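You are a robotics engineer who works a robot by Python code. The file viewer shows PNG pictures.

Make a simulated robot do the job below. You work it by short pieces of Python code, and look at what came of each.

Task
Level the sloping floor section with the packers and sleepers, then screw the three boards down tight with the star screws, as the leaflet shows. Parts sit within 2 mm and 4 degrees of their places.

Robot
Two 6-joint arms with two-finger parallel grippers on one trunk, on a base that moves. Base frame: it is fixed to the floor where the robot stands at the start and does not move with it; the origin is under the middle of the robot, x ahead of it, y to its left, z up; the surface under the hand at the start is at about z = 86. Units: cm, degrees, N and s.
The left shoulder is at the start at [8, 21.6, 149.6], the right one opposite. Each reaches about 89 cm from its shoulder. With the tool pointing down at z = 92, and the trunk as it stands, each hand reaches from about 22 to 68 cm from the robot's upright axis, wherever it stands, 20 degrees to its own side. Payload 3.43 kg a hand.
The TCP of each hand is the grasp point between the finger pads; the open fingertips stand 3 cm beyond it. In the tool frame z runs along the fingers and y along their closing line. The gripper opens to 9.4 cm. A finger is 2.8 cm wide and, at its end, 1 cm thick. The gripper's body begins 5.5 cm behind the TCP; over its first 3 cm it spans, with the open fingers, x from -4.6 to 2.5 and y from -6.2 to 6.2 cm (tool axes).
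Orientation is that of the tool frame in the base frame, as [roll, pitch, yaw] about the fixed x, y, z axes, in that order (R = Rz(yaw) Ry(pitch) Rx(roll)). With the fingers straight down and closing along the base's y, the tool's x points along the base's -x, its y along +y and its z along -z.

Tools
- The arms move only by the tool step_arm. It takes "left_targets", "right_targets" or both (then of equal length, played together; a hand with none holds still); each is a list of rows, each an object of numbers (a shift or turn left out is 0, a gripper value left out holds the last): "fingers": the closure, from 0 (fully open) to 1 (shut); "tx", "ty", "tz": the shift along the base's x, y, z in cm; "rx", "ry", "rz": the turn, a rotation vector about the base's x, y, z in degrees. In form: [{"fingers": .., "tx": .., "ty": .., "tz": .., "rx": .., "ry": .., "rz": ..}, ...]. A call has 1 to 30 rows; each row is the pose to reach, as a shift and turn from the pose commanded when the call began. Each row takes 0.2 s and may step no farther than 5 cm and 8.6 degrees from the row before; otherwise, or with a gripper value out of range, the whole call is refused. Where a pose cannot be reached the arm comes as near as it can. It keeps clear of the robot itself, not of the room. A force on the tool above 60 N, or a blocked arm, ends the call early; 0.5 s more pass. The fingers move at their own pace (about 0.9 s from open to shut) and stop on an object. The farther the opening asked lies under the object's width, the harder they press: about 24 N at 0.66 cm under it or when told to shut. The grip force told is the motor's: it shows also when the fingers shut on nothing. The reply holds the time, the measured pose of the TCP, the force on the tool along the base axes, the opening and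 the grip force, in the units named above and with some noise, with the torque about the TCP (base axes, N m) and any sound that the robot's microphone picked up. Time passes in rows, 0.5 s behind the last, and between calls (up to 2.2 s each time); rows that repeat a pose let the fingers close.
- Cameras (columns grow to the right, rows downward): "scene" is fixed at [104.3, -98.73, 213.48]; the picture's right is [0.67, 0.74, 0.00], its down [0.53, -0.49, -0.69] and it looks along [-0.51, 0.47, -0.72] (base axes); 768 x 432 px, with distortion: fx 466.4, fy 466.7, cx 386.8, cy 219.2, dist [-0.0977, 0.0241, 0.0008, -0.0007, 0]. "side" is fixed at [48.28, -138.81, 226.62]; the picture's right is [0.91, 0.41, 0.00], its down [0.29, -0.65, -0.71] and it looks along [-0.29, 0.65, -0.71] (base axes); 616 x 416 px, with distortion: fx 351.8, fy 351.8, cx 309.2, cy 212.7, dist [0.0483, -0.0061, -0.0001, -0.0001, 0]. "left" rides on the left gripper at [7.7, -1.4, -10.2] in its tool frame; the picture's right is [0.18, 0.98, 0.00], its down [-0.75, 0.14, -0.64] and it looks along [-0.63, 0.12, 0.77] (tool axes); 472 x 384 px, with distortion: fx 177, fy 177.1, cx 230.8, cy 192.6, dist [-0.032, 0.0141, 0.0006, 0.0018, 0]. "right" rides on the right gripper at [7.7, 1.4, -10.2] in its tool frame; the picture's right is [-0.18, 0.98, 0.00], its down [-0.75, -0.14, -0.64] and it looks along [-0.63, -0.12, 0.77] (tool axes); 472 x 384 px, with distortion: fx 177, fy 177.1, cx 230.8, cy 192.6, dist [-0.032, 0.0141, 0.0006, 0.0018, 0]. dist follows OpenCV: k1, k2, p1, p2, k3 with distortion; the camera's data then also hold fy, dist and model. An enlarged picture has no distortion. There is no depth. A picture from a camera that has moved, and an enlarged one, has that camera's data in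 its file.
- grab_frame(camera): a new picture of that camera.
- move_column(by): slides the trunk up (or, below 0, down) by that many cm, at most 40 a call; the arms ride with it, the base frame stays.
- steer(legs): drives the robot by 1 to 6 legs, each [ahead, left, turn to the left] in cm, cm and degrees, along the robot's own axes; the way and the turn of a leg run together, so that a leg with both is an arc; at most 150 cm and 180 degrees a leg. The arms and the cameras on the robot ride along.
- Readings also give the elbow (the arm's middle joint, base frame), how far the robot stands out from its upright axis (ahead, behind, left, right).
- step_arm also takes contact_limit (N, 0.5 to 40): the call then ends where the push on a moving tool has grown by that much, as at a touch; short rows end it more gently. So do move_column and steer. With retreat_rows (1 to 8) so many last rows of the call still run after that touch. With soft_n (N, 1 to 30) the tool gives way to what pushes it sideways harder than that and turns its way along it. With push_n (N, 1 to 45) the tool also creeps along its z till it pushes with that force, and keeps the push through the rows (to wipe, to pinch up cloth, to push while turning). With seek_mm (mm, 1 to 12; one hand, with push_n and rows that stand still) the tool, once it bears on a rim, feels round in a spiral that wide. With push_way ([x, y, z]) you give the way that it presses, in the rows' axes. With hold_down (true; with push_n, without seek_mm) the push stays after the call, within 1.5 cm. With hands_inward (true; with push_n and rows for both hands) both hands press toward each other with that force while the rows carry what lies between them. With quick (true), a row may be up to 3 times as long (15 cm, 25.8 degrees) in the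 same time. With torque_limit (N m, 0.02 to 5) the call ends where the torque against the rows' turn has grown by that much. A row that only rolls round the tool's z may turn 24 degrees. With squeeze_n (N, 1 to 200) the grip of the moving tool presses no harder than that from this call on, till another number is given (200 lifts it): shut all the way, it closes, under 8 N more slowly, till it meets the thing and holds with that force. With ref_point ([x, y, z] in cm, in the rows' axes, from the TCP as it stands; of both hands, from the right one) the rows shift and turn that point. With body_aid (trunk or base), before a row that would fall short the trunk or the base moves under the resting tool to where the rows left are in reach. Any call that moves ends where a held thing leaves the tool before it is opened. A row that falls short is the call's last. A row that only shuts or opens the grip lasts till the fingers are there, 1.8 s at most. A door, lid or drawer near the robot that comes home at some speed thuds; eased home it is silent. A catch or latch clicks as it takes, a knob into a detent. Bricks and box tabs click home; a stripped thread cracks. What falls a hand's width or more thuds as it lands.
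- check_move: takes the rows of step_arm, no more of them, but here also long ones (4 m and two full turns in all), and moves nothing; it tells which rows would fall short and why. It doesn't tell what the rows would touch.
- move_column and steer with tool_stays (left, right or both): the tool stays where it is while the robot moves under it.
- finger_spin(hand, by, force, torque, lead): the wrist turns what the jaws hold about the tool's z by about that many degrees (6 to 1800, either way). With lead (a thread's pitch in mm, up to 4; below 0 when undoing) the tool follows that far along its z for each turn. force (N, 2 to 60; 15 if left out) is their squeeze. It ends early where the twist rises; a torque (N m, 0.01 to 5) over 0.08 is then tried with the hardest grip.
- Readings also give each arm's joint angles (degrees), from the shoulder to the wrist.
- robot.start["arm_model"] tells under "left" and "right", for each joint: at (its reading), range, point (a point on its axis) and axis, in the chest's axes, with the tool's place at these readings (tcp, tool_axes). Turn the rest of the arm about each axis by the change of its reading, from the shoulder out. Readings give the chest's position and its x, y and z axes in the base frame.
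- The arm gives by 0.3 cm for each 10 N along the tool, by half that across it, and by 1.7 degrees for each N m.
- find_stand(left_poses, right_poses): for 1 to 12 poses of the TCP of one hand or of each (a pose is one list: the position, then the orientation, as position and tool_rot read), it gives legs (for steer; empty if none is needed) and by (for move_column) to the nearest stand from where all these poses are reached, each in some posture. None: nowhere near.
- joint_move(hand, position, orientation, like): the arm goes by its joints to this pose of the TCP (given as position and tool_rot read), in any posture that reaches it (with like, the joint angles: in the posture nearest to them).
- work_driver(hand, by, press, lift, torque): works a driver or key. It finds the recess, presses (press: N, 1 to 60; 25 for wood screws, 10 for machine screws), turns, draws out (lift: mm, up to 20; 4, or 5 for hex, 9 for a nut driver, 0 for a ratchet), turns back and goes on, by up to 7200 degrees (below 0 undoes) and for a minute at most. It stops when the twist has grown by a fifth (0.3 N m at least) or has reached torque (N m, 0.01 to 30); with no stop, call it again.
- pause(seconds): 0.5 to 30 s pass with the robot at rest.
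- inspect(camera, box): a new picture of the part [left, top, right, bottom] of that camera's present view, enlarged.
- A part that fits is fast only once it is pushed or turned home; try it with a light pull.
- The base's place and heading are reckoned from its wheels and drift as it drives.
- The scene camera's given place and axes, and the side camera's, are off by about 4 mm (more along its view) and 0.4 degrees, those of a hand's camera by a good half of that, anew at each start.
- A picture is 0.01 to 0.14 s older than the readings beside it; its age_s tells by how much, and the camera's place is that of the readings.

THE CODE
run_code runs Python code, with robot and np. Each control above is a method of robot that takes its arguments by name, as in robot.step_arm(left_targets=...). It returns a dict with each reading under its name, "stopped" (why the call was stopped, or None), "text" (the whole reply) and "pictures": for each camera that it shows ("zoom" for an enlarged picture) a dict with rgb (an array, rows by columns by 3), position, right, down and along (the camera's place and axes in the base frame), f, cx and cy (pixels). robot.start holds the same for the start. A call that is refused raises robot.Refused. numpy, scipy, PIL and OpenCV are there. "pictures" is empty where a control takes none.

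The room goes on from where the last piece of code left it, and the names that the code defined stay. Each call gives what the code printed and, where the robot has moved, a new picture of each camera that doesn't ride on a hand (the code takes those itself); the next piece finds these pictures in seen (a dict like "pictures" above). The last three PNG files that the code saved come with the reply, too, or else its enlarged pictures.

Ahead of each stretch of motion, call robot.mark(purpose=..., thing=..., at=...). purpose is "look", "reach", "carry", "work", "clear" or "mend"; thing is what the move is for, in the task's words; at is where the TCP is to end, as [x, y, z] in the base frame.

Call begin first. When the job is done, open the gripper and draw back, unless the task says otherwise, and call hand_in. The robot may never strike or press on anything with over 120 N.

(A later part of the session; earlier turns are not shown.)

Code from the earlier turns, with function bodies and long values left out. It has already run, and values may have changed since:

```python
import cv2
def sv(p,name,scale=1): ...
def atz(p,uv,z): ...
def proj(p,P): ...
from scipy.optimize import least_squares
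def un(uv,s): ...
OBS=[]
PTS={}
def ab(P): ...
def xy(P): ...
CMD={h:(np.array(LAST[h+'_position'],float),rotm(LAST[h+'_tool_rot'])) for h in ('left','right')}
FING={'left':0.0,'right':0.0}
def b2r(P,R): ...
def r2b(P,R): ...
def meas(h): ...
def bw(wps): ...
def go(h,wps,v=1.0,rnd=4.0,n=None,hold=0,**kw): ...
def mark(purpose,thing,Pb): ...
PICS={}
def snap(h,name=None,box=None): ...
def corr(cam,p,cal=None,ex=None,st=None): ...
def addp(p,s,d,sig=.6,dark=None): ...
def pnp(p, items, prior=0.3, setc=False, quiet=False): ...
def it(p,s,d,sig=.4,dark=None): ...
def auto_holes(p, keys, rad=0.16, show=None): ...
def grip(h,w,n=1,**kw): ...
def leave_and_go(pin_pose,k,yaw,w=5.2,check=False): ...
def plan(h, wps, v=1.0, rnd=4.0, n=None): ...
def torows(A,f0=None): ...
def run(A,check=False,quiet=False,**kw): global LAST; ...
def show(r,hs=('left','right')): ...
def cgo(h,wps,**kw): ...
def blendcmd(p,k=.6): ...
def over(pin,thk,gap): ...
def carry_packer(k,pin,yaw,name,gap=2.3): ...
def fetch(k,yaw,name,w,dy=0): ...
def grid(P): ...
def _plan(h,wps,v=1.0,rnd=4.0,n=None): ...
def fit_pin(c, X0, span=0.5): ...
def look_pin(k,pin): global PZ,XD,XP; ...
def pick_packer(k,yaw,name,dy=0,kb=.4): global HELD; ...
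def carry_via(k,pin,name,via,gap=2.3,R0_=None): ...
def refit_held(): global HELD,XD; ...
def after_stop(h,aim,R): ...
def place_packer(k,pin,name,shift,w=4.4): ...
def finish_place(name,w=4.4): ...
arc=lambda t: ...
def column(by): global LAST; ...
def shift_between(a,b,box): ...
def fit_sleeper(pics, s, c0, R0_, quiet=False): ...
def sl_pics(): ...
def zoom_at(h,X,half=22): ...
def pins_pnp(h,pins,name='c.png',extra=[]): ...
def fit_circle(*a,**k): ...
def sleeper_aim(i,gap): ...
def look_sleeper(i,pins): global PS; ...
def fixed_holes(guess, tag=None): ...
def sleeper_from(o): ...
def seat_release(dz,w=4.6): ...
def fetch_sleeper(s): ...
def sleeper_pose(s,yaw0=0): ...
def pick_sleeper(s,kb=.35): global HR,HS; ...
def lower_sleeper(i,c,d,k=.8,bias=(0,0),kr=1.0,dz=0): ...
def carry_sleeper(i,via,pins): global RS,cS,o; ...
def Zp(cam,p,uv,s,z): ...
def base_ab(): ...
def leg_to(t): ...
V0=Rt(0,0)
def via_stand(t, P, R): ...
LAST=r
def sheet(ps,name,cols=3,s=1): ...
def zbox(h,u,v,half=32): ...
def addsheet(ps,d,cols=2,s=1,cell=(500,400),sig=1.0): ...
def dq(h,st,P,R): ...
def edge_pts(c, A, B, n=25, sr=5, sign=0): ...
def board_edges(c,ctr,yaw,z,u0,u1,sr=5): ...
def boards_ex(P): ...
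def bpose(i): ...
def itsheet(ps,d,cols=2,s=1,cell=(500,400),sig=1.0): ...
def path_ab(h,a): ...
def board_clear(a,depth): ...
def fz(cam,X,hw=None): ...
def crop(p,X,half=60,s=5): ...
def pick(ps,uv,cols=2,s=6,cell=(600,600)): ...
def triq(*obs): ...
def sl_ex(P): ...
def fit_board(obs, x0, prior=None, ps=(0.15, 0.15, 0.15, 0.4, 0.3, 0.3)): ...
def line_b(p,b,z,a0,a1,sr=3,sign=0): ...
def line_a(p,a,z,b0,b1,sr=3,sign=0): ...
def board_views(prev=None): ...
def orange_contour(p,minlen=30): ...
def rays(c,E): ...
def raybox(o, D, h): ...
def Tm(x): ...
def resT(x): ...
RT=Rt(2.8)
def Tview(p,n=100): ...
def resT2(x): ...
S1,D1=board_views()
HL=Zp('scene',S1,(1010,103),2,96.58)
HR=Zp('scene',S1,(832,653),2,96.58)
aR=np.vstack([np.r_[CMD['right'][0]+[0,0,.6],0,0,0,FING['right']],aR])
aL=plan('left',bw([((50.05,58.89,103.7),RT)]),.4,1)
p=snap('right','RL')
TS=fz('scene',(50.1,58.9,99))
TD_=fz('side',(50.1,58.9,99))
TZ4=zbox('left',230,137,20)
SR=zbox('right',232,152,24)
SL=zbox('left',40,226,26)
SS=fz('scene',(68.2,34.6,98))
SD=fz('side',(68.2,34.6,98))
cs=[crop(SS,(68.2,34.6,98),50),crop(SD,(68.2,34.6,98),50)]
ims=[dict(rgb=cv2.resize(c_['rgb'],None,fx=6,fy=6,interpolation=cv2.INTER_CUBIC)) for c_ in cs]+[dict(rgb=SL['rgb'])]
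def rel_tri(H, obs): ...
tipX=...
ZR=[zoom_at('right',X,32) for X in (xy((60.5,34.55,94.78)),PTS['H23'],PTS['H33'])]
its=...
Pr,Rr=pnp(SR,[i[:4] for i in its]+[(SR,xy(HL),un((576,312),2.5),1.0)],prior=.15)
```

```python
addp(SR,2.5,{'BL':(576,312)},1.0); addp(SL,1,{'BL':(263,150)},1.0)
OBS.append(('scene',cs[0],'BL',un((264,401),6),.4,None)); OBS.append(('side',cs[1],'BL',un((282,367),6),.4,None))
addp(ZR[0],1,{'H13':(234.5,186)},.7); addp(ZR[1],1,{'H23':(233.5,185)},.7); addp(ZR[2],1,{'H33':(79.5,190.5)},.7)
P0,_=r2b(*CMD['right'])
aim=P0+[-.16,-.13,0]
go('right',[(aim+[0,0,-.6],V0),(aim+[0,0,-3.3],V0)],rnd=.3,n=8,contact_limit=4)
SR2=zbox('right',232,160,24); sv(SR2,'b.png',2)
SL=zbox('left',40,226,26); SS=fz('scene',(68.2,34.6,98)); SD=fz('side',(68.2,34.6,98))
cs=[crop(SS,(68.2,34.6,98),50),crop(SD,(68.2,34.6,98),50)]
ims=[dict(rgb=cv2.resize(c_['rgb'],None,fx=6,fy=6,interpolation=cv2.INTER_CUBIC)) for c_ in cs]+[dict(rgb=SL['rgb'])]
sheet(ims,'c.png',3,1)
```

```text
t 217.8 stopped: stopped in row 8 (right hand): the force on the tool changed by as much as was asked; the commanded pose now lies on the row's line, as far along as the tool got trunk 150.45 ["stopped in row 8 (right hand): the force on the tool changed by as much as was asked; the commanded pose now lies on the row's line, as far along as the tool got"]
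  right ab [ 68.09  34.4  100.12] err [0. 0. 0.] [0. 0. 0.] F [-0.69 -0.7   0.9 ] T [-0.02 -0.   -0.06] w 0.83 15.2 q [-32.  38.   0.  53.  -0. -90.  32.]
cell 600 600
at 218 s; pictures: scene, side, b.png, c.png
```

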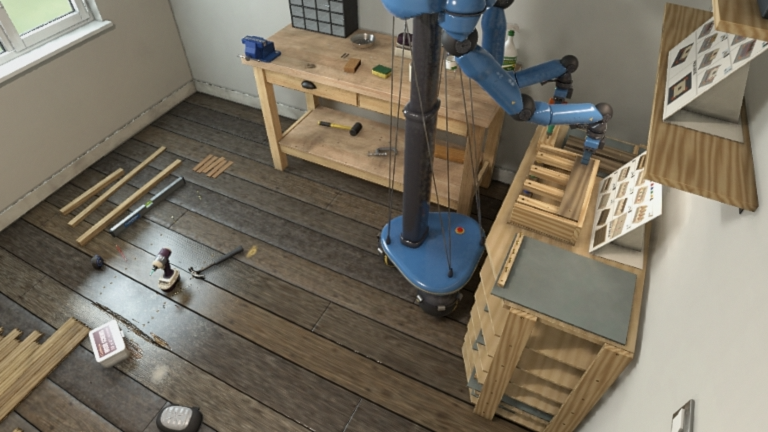

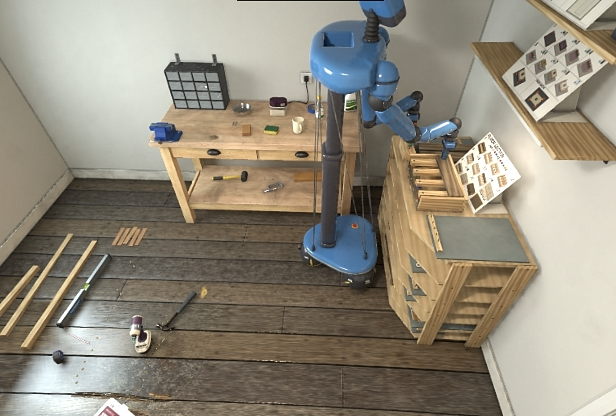

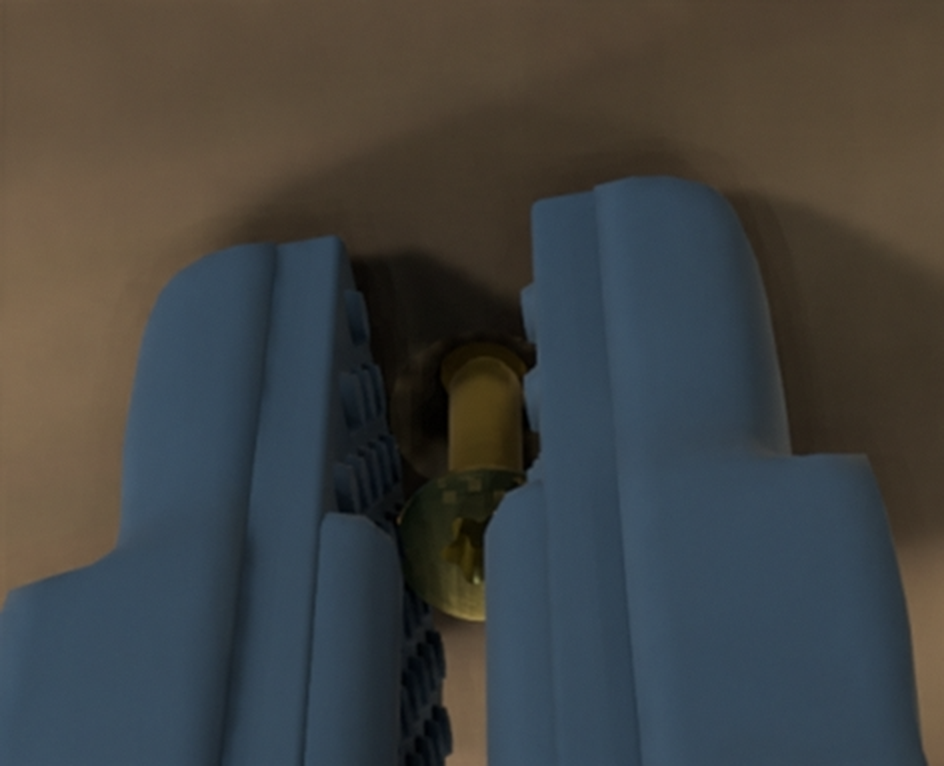

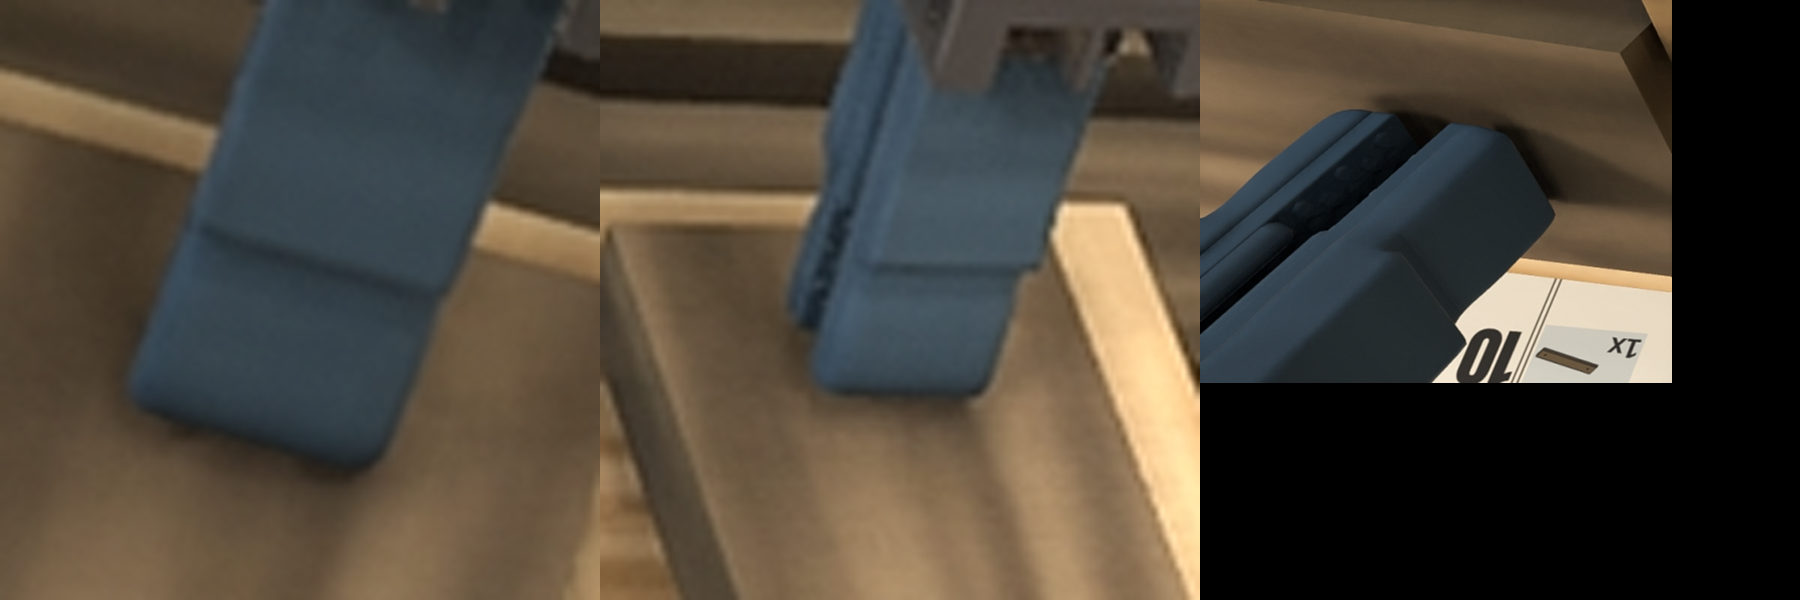

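```python
mark('clear','star screw',(68.1,34.5,103))
after_stop('right',aim,V0)
grip('right',2.0,n=2)
SR3=zbox('right',232,160,24); sv(SR3,'b.png',2.5)
SL=zbox('left',40,226,26); sv(SL,'c.png',1.5)
```

```text
t 218.5 stopped: None trunk 150.45 []
  right ab [ 68.03  34.38 100.14] err [-0.01 -0.14  0.02] [-0.   -0.4  -0.02] F [-0.2  -0.28  0.52] T [-0.02  0.02 -0.03] w 2.04 0.0 q [-32.  37.   0.  53.  -0. -90.  32.]
at 219 s; pictures: scene, side, b.png, c.png
```

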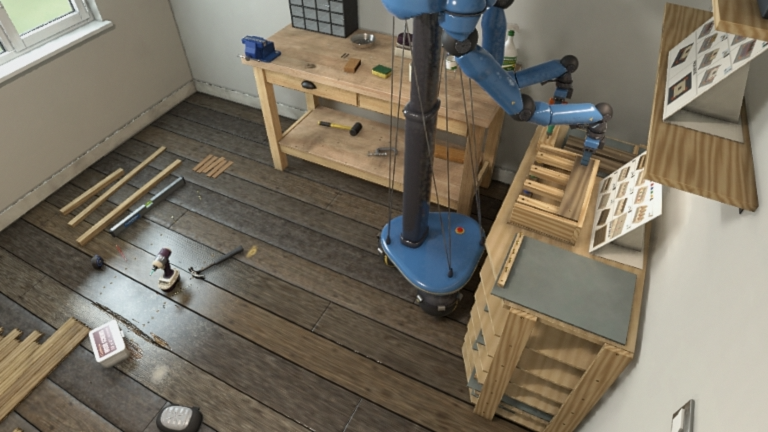

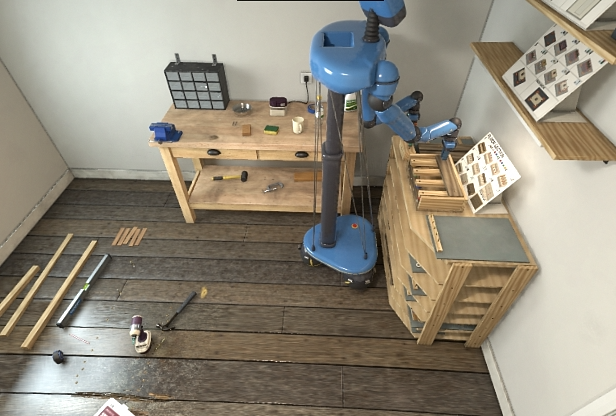

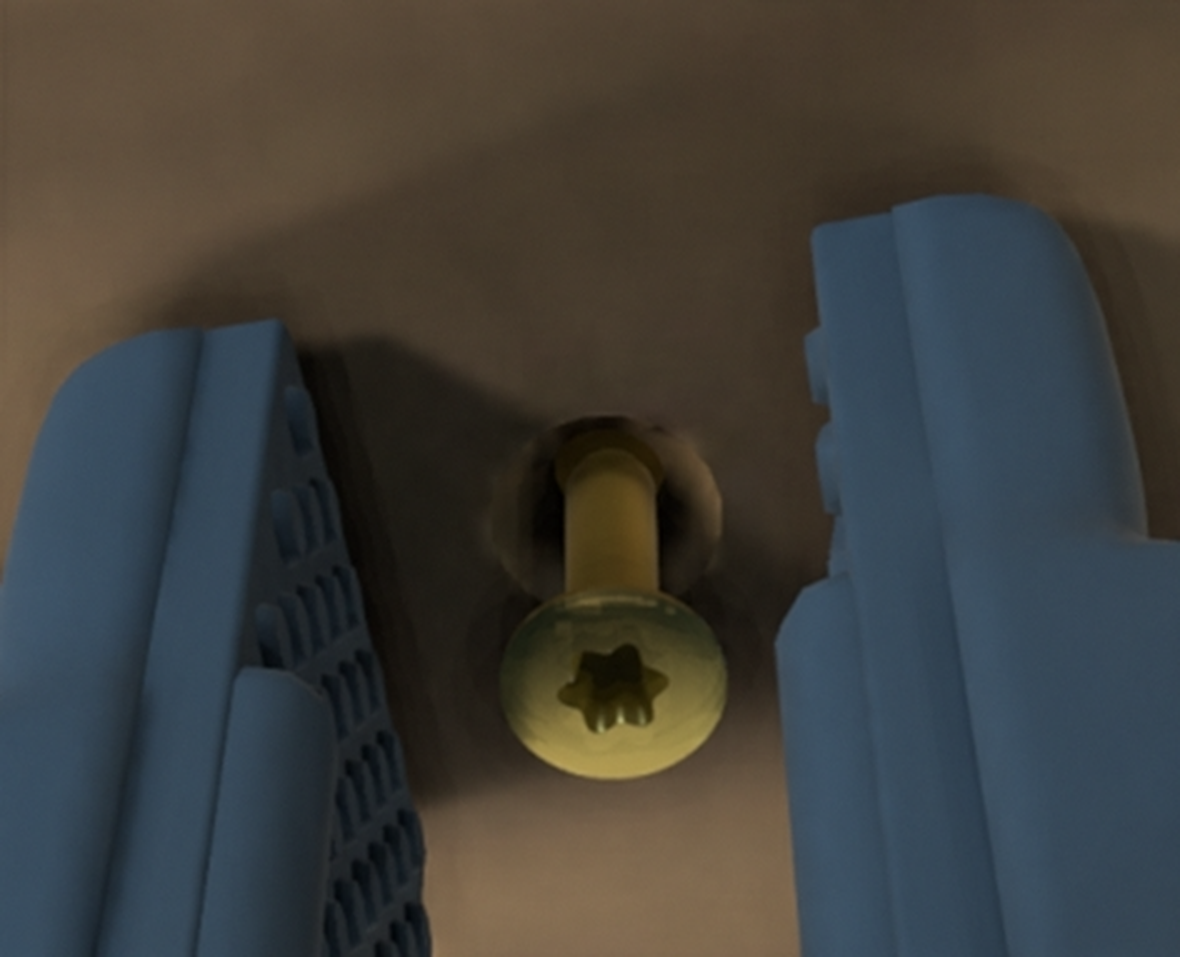

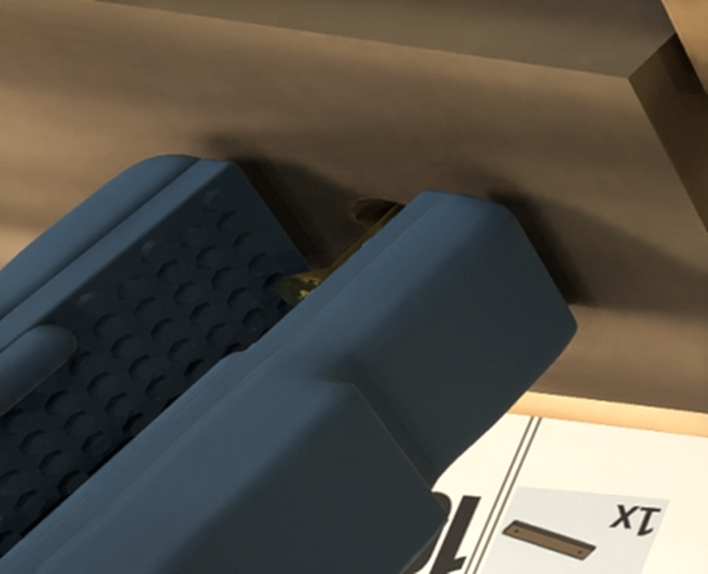

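```python
def to_screw(k,frm_up=102.8,extra=None):
    S=ab(PTS[k]); P,_=r2b(*CMD['right'])
    mark('reach','star screw',(S[0],S[1],92.5))
    w=[((P[0],P[1],frm_up),V0)]
    if P[1]>6: w.append((((P[0]+S[0])/2,-3.5,102.5),V0))
    else: w.append((((P[0]+S[0])/2,min(-4,P[1]-7),102.5),V0))
    w+=[((S[0],S[1],98.5),V0),((S[0],S[1],95.0),V0)]
    return plan('right',bw(w),1.0,2.5)
aR=to_screw('s5'); print([np.round(P,1).tolist() for P,R in path_ab('right',aR)])
assert run({'right':aR},check=True); run({'right':aR})
def head_blob(p,X,r=.475):
    # fit the rim of a level screw head near X (ab) in a hand picture; returns the picture's uv of its middle
    c=corr(p['cam'],p); return proj(c,xy(X))[0]
ZR=[zoom_at('right',PTS[k],32) for k in ('s5','s4','s3','s2')]
sheet(ZR,'a.png',2)
SL=zbox('left',40,226,26); SS=fz('scene',(68.2,34.6,98)); SD=fz('side',(68.2,34.6,98))
cs=[crop(SS,(68.2,34.6,98),50),crop(SD,(68.2,34.6,98),50)]
ims=[dict(rgb=cv2.resize(c_['rgb'],None,fx=6,fy=6,interpolation=cv2.INTER_CUBIC)) for c_ in cs]+[dict(rgb=SL['rgb'])]
sheet(ims,'c.png',3,1)
TS=fz('scene',(50.1,58.9,99)); TD_=fz('side',(50.1,58.9,99))
ct=[crop(TS,(50.1,58.9,98),75),crop(TD_,(50.1,58.9,98),75)]
sheet(ct,'b.png',2,5)
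```

```text
[[68.0, 34.5, 101.8], [67.5, 31.6, 102.8], [66.7, 27.0, 102.7], [65.9, 22.4, 102.7], [65.1, 17.8, 102.7], [64.3, 13.2, 102.6], [63.5, 8.6, 102.6], [62.7, 4.0, 102.6], [61.9, -0.6, 102.5], [60.9, -5.1, 102.2], [59.6, -9.5, 101.4], [58.3, -13.9, 100.6], [57.0, -18.3, 99.8], [55.7, -22.7, 99.1], [54.9, -25.6, 97.6], [54.8, -25.8, 95.6], [54.8, -25.8, 95.0]]
t 222.3 stopped: None trunk 150.45 []
  right ab [ 54.98 -25.74  94.81] err [ 0.16  0.03 -0.19] [-0.   -0.4  -0.02] F [0.02 0.63 0.5 ] T [0.02 0.02 0.  ] w 2.04 0.1 q [ 40.  18.   0.  76.   0. -93. -41.]
cell 500 400
cell 600 600
cell 800 800
at 222 s; pictures: scene, side, a.png, c.png, b.png
```

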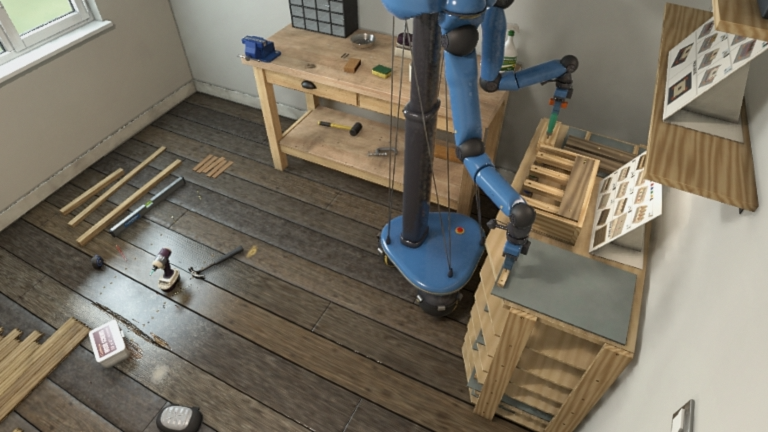

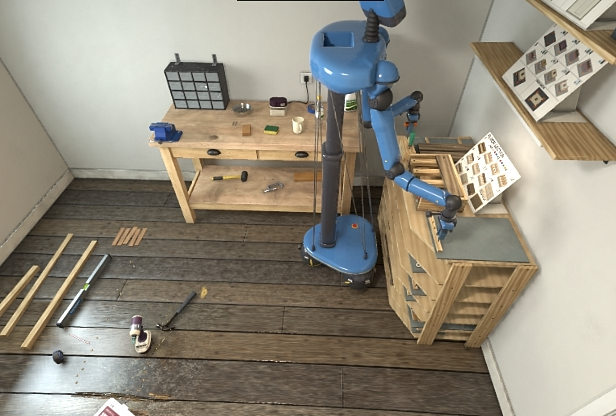

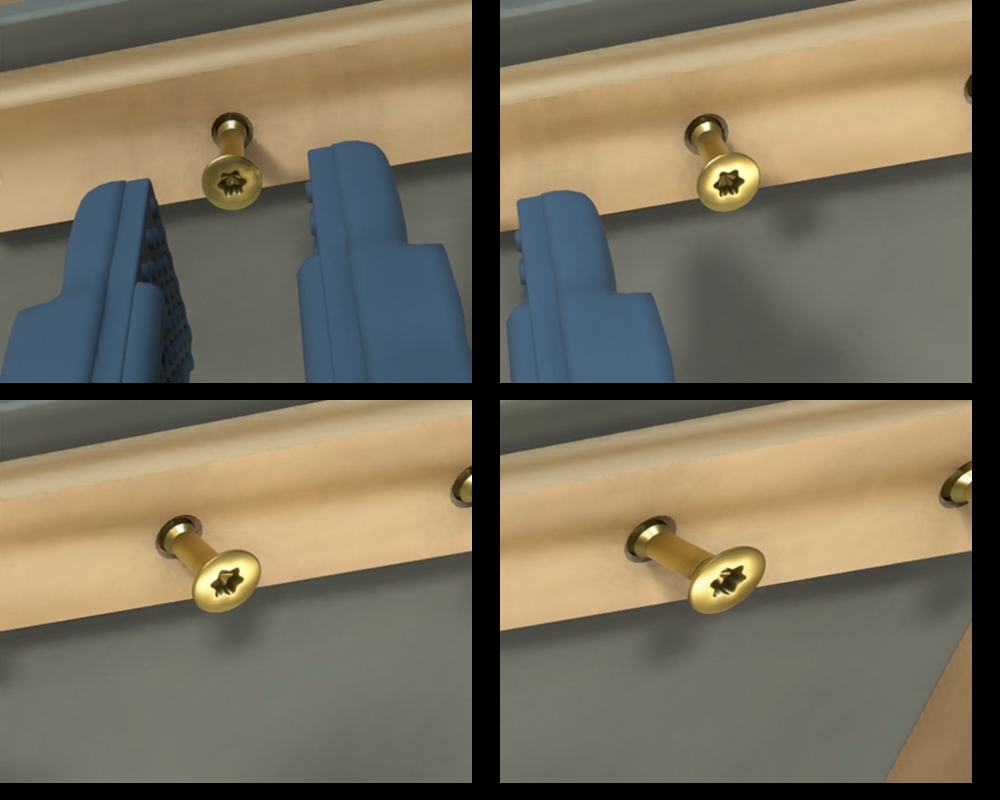

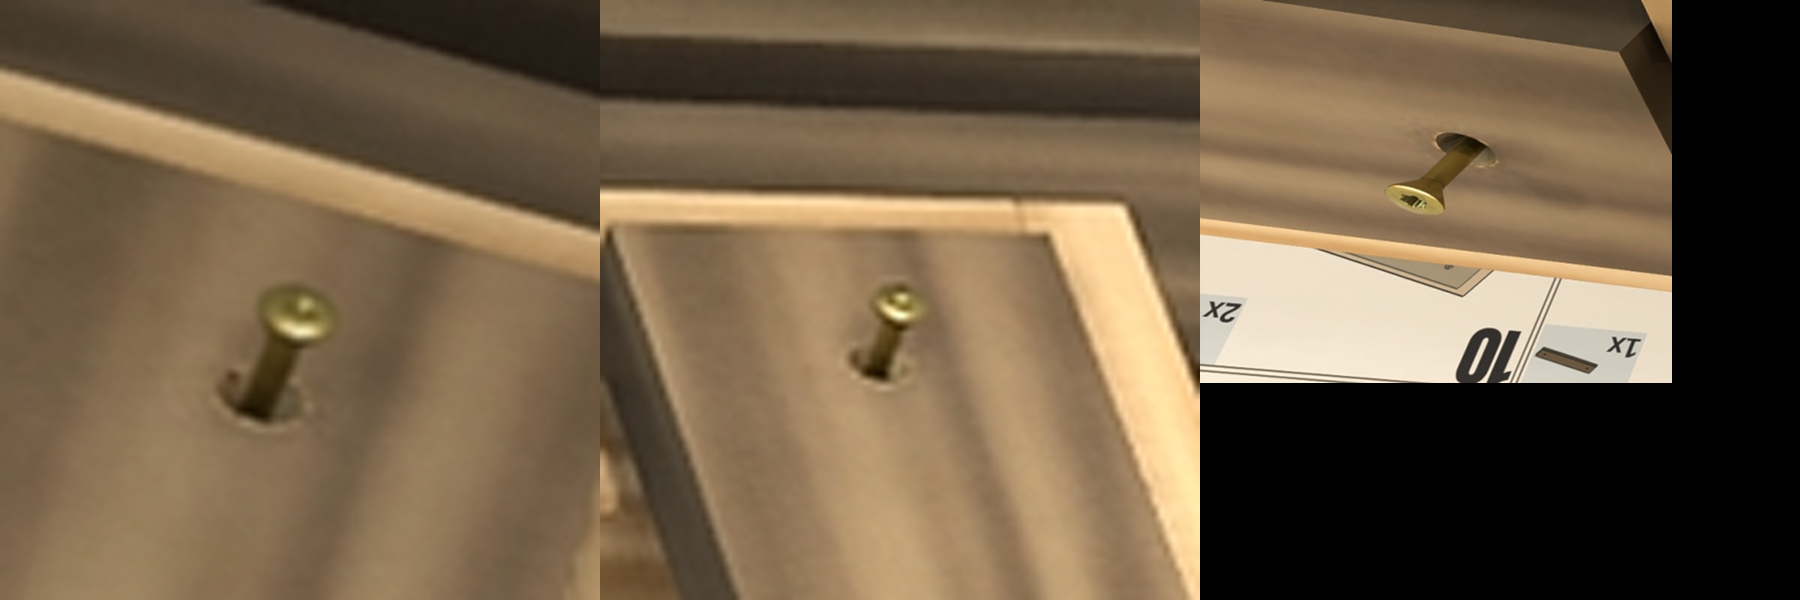

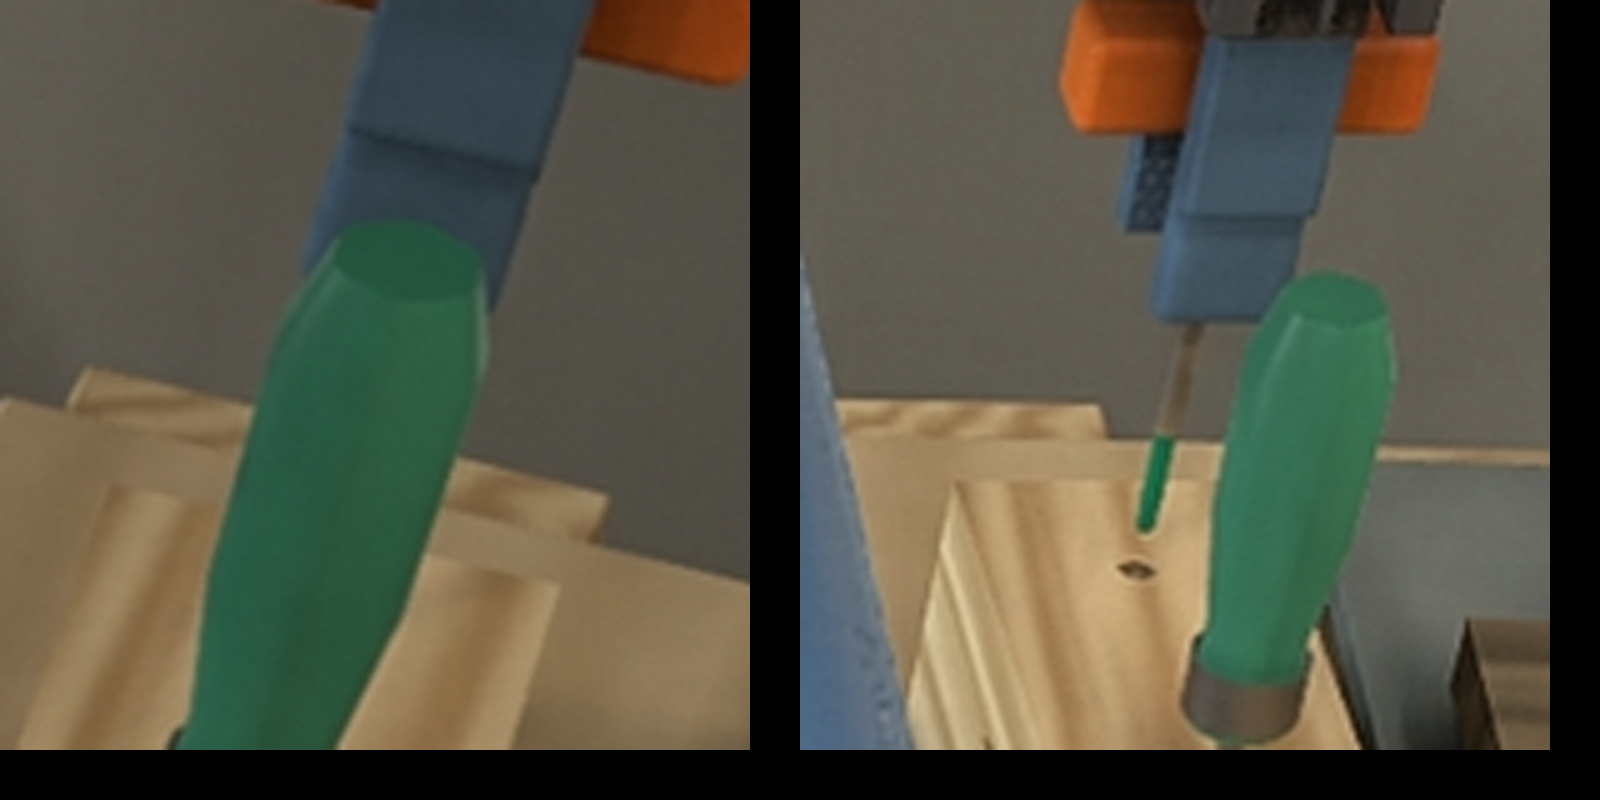

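```python
HD1=rel_tri(HL,[(SR3,un((608,513),2.5),un((615,685),2.5)),(cs[0],un((264,401),6),un((297,313),6)),(cs[1],un((282,367),6),un((299,304),6)),(SL,un((265,149),1),un((215,199),1))])
THOLE=np.array([50.1,58.9,93.0])
tipD=rel_tri(THOLE,[(TZ4,un((590,340),2.5),un((614,413),2.5)),(ct[1],un((336,571),5),un((344,530),5))])
p=PICS['LK']; its=[(TZ4,xy(THOLE),un((590,340),2.5),1.0)]+it(p,2.5,{'tbFL':(665,267),'tbFR':(293,191),'bo1n':(386,449)},.5)
Pl,Rl=pnp(TZ4,its,prior=.12); DTIP=(tipD-Pl)@Rl; print('driver tip in tool',DTIP)
its=itsheet(ZR,{'s5':(232,182.5),'s4':(728,182),'s3':(226.5,581.5),'s2':(727,580.5)})
Pr,Rr=pnp(ZR[0],its,prior=.2)
def down_screw(k,pic):
    S=ab(PTS[k]); blendcmd(pic,.8)
    go('right',[((S[0],S[1],93.9),V0),((S[0],S[1],92.5),V0)],rnd=.4,contact_limit=5)
    z=zbox('right',232,168); return z
z=down_screw('s5',ZR[0]); sv(z,'a.png',2)
```

```text
right hole seen at [68.19 34.49]; scene hole seen at [68.2  34.58]; side hole seen at [68.24 34.63]; left hole seen at [68.16 34.4 ]; 
tip-hole [ 0.08 -0.    1.25] res [-0.  -0.8  1.2  1.   1.1  0.5 -0.2  1. ]
left hole seen at [50.01 58.8 ]; side hole seen at [50.06 58.79]; 
tip-hole [-0.04  0.11  0.99] res [-0.   0.  -0.4  0.1]
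pnp ex [-0.    0.08  0.17  0.01  0.02  0.  ] sd [0.03 0.03 0.06 0.12 0.11 0.1 ] n 4 maxres 1.1 tool ab [ 49.95  58.97 103.81]
driver tip in tool [-0.12 -0.    9.82]
pnp ex [ 0.06  0.08  0.19  0.02  0.   -0.02] sd [0.03 0.02 0.04 0.16 0.19 0.1 ] n 4 maxres 0.5 tool ab [ 55.06 -25.62  94.99]
seen-cmd [ 0.24  0.15 -0.01] [ 0.19 -0.35 -0.05]
t 223.7 stopped: None trunk 150.45 []
  right ab [ 54.74 -25.83  92.4 ] err [-0.08 -0.05 -0.1 ] [-0.1  -0.    0.18] F [-0.7  -0.16  0.1 ] T [-0.04 -0.01  0.02] w 2.04 0.0 q [ 40.  18.   0.  71.  -0. -89. -41.]
at 224 s; pictures: scene, side, a.png
```

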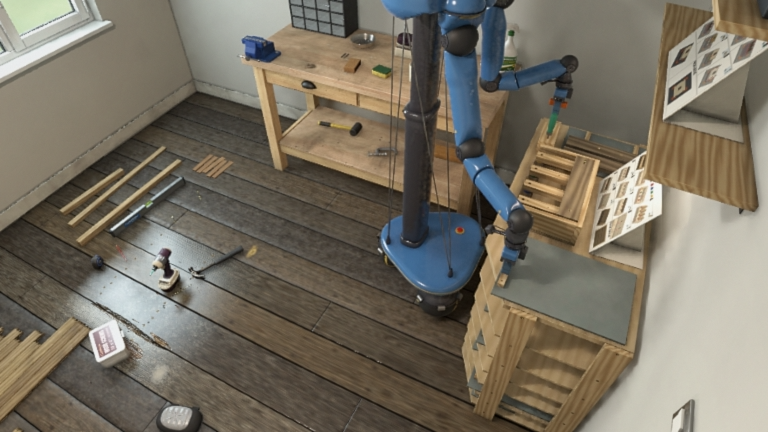

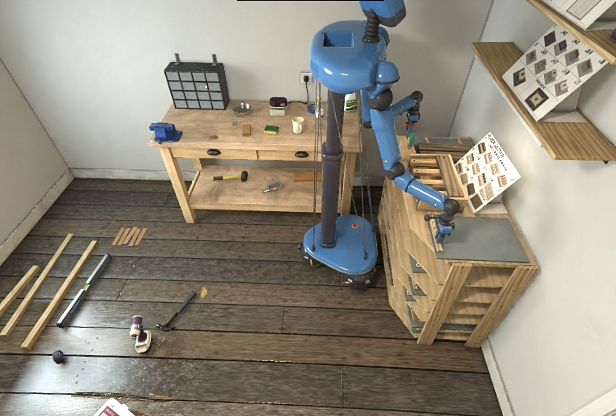

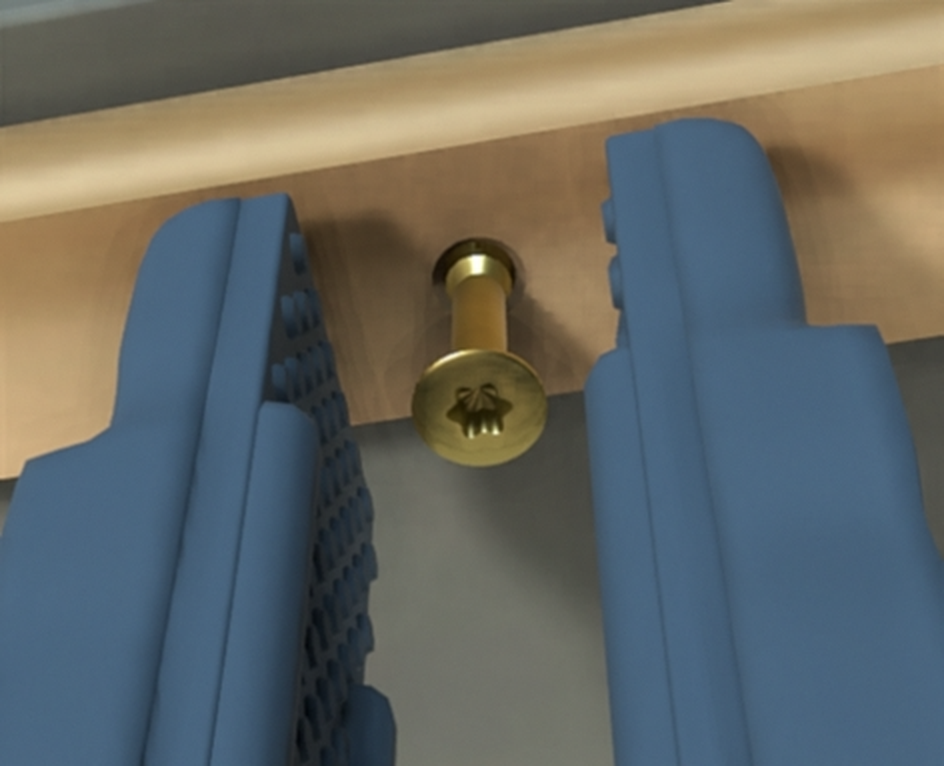

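```python
def carry_screw(H,hover=103.0):
    grip('right',0.6,n=3)
    P,_=r2b(*CMD['right']); mark('carry','star screw',(H[0],H[1],100.1))
    w=[((P[0],P[1],99.0),V0),(((P[0]+H[0])/2,min(-5.5,P[1]+14),104.4),V0),((H[0]-.3,H[1]-1.5,104.2),V0),((H[0],H[1],hover),V0)]
    aR=plan('right',bw(w),1.0,3); aR=np.vstack([np.r_[CMD['right'][0]+[0,0,.6],0,0,0,FING['right']],aR])
    pp=np.array([P for P,R in path_ab('right',aR)]); print(len(aR),'lowest tip over the frame',(pp[pp[:,1]>-4][:,2].min()-5.7).round(2),np.round(pp[:5],1).tolist())
    assert run({'right':aR},check=True); run({'right':aR})
    return screw_views(H)
def screw_views(H,left=True,name='c.png'):
    SR=zbox('right',232,152,24); X=np.array(H)+[0,0,.8]
    SS=fz('scene',X); SD=fz('side',X); cs=[crop(SS,X,50),crop(SD,X,50)]
    SL=zoom_at('left',xy(X),26) if left else None
    ims=[dict(rgb=cv2.resize(c_['rgb'],None,fx=6,fy=6,interpolation=cv2.INTER_CUBIC)) for c_ in cs]+[dict(rgb=cv2.resize(SR['rgb'][:,36:436],None,fx=1.5,fy=1.5,interpolation=cv2.INTER_CUBIC))]
    if SL is not None: ims.append(dict(rgb=SL['rgb']))
    sheet(ims,name,2,1); SRc=dict(SR); SRc['rgb']=SR['rgb'][:,36:436]; SRc['cx']=SR['cx']-36
    return [(cs[0],6),(cs[1],6),(SRc,1.5)]+([(SL,1)] if SL is not None else [])
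def vw(V,uv):
    j=int(uv[1]//600)*2+int(uv[0]//600); return V[j][0],un((uv[0]%600,uv[1]%600),V[j][1])
def rel(V,H,pairs): return rel_tri(H,[(vw(V,h)[0],vw(V,h)[1],vw(V,t)[1]) for h,t in pairs])
V=carry_screw(HR)
```

```text
t 225.0 stopped: None trunk 150.45 []
  right ab [ 54.83 -25.85  92.45] err [ 0.01 -0.08 -0.05] [-0.1  -0.    0.18] F [-0.34  0.16  0.19] T [0.01 0.03 0.02] w 0.86 15.2 q [ 40.  18.   0.  71.  -0. -89. -41.]
13 lowest tip over the frame 97.3 [[54.8, -25.8, 93.1], [54.8, -25.8, 94.0], [54.9, -25.7, 97.1], [56.1, -23.1, 100.0], [57.8, -19.5, 101.4]]
t 228.5 stopped: None trunk 150.45 []
  right ab [ 67.87   4.43 102.95] err [-0.36 -0.17 -0.05] [-0.1  -0.    0.18] F [-0.11 -0.28 -0.7 ] T [ 0.01  0.01 -0.03] w 0.86 15.9 q [  -0.   22.    0.   85.   -0. -106.   -0.]
cell 600 600
at 229 s; pictures: scene, side, c.png
```

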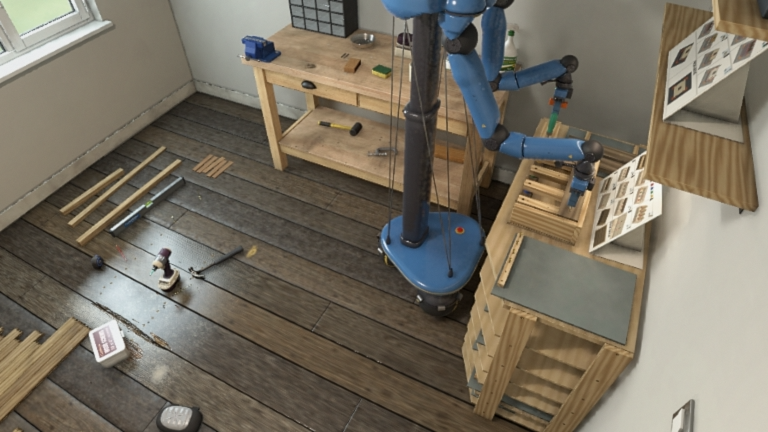

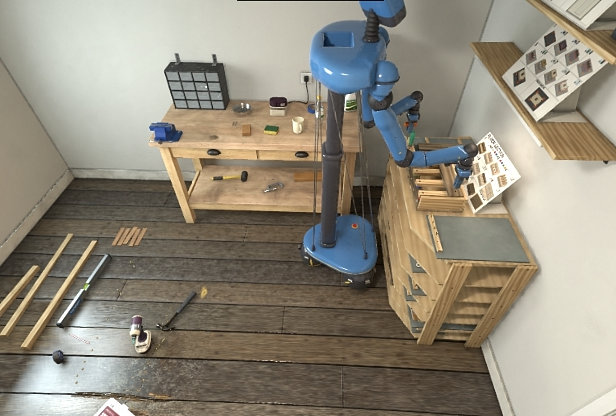

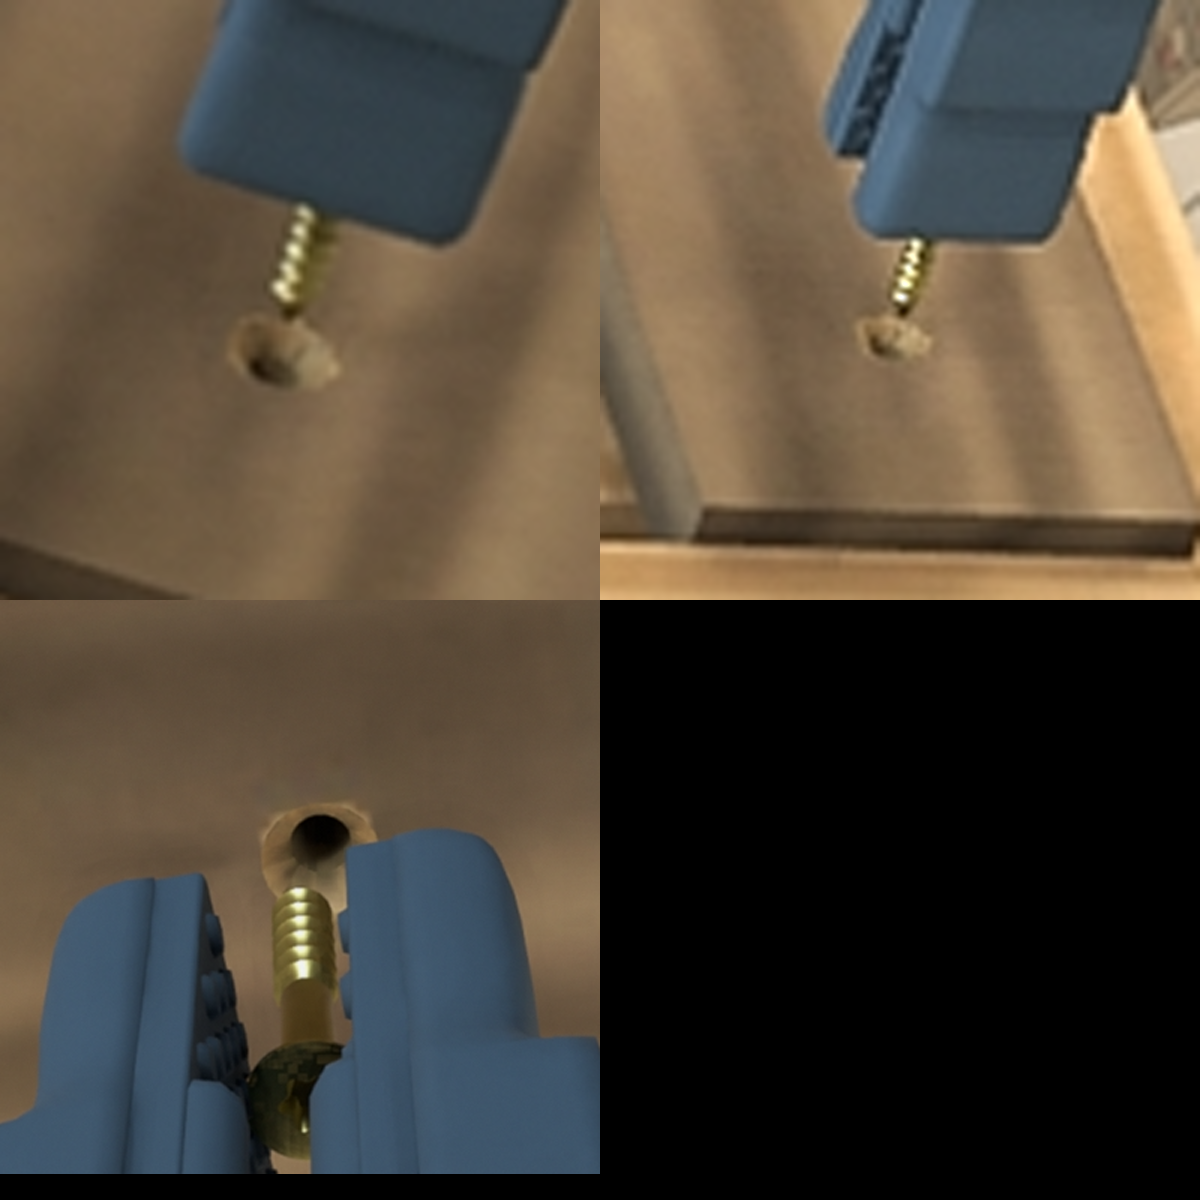

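```python
def insert_screw(H,tipX,k=.8):
    P0,_=r2b(*CMD['right']); d=np.array(H)-tipX; aim=P0+np.r_[k*d[:2],0]; h=-d[2]
    go('right',[(aim+[0,0,-min(.5,h*.6)],V0),(aim+[0,0,-(h+2.45)],V0)],rnd=.2,n=8,contact_limit=4)
    if LAST['stopped']: after_stop('right',aim,V0)
    z=zbox('right',232,160,24); print('tip under the board top',round(P0[2]-r2b(*meas('right'))[0][2]-h,2)); return z
tipX=rel(V,HR,[((284,353),(287,319)),((894,338),(900,314)),((321,858),(300,884))])
assert np.abs(tipX-HR)[:2].max()<.4
z=insert_screw(HR,tipX); sv(z,'a.png',2)
```

```text
scene hole seen at [68.25  4.66]; side hole seen at [68.32  4.69]; right hole seen at [68.16  4.56]; 
tip-hole [-0.1  -0.17  0.61] res [ 0.1 -0.1  0.2  0.1 -0.  -0. ]
t 230.9 stopped: stopped in row 8 (right hand): the force on the tool changed by as much as was asked; the commanded pose now lies on the row's line, as far along as the tool got trunk 150.45 ["stopped in row 8 (right hand): the force on the tool changed by as much as was asked; the commanded pose now lies on the row's line, as far along as the tool got"]
  right ab [ 68.03   4.47 100.02] err [0. 0. 0.] [0. 0. 0.] F [ 0.2  -0.61 -0.3 ] T [ 0.03 -0.   -0.02] w 0.86 15.9 q [  -0.   21.    0.   80.   -0. -101.   -0.]
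tip under the board top 2.37
at 231 s; pictures: scene, side, a.png
```

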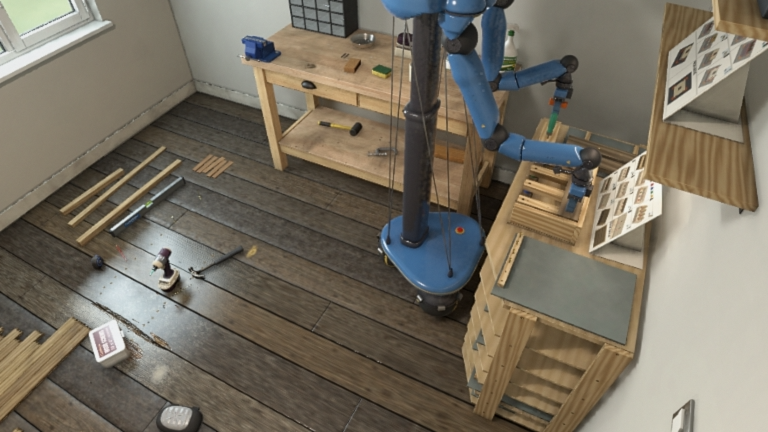

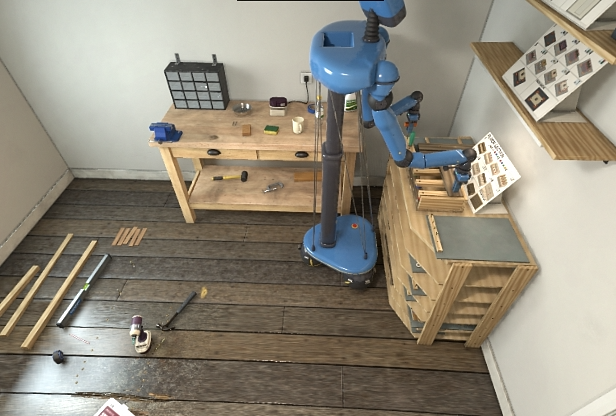

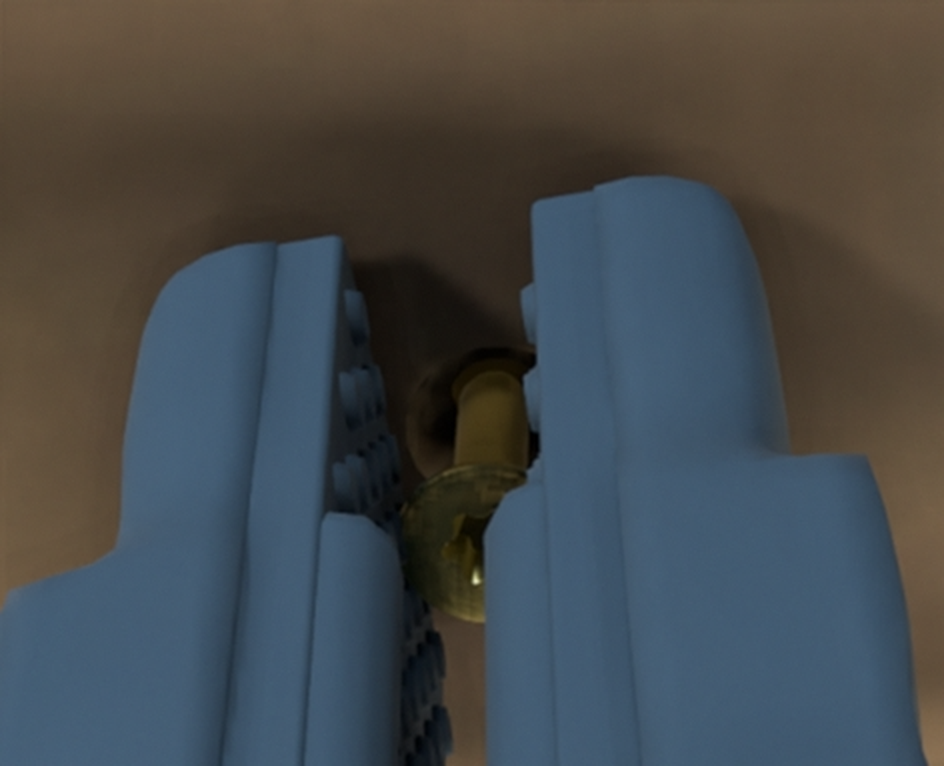

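```python
mark('clear','star screw',(54.83,-21.39,104))
grip('right',2.0,n=1)
SR3=zbox('right',232,160,24); sv(SR3,'a.png',1.5)
P,_=r2b(*CMD['right']); S4=ab(PTS['s4'])
aR=plan('right',bw([((P[0],P[1],103.5),V0),((S4[0],S4[1],104.2),V0)]),1.0,2)
def tcp_for(head,gap,R): return np.array(head)+[0,0,gap]-R@DTIP
T1=tcp_for(HD1,.65,V0); print(T1)
CMD['left']=b2r((50.0,58.93,103.75),RT)
aL=plan('left',bw([((60,58.9,105.2),RT),((71,50,109.2),V0),((68.5,37,109.5),V0),(T1,V0)]),.9,4)
pp=np.array([P+R@DTIP for P,R in path_ab('left',aL)]); print(np.round(pp,1).tolist())
assert run({'left':aL,'right':aR},check=True)
mark('carry','star driver',T1)
run({'left':aL,'right':aR})
def driver_views(H,name='c.png',right=True):
    SLz=zbox('left',230,137,20); X=np.array(H)+[0,0,.3]
    SS=fz('scene',X); SD=fz('side',X); cs=[crop(SS,X,50),crop(SD,X,50)]
    SRz=zoom_at('right',xy(X),26) if right else None
    ims=[dict(rgb=cv2.resize(c_['rgb'],None,fx=6,fy=6,interpolation=cv2.INTER_CUBIC)) for c_ in cs]+[dict(rgb=cv2.resize(SLz['rgb'][:,36:436],None,fx=1.5,fy=1.5,interpolation=cv2.INTER_CUBIC))]
    if SRz is not None: ims.append(dict(rgb=SRz['rgb']))
    sheet(ims,name,2,1); Sc=dict(SLz); Sc['rgb']=SLz['rgb'][:,36:436]; Sc['cx']=SLz['cx']-36
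    return [(cs[0],6),(cs[1],6),(Sc,1.5)]+([(SRz,1)] if SRz is not None else [])
V=driver_views(HD1)
```

```text
t 231.4 stopped: None trunk 150.45 []
  right ab [68.06  4.49 99.97] err [-0.26 -0.23 -0.05] [-0.2   0.1   0.18] F [ 0.01 -0.14  0.39] T [-0.01 -0.01  0.  ] w 2.02 0.1 q [  -0.   21.    0.   80.   -0. -101.   -0.]
[ 68.16  34.6  108.3 ]
[[51.6, 58.9, 94.1], [54.6, 58.9, 94.6], [58.7, 58.6, 95.3], [62.5, 57.0, 96.2], [65.6, 54.4, 97.4], [68.8, 51.8, 98.5], [70.5, 48.2, 99.3], [70.0, 44.0, 99.5], [69.2, 39.9, 99.6], [68.6, 36.8, 99.4], [68.3, 35.1, 98.7], [68.3, 34.6, 98.5]]
t 234.3 stopped: None trunk 150.45 []
  left ab [ 68.31  34.34 108.17] err [ 0.15 -0.26 -0.13] [ 0.1  -0.2   0.28] F [ 0.19  0.78 -0.5 ] T [-0.06 -0.03  0.  ] w 2.58 24.2 q [ -15.   26.    0.   87.   -0. -113.   16.]
  right ab [ 54.57 -21.43 104.07] err [-0.25 -0.04 -0.13] [-0.2  -0.    0.18] F [-0.08  0.35 -0.1 ] T [ 0.03 -0.    0.03] w 2.02 0.0 q [  36.   15.    0.   97.   -0. -112.  -37.]
cell 600 600
at 234 s; pictures: scene, side, a.png, c.png
```

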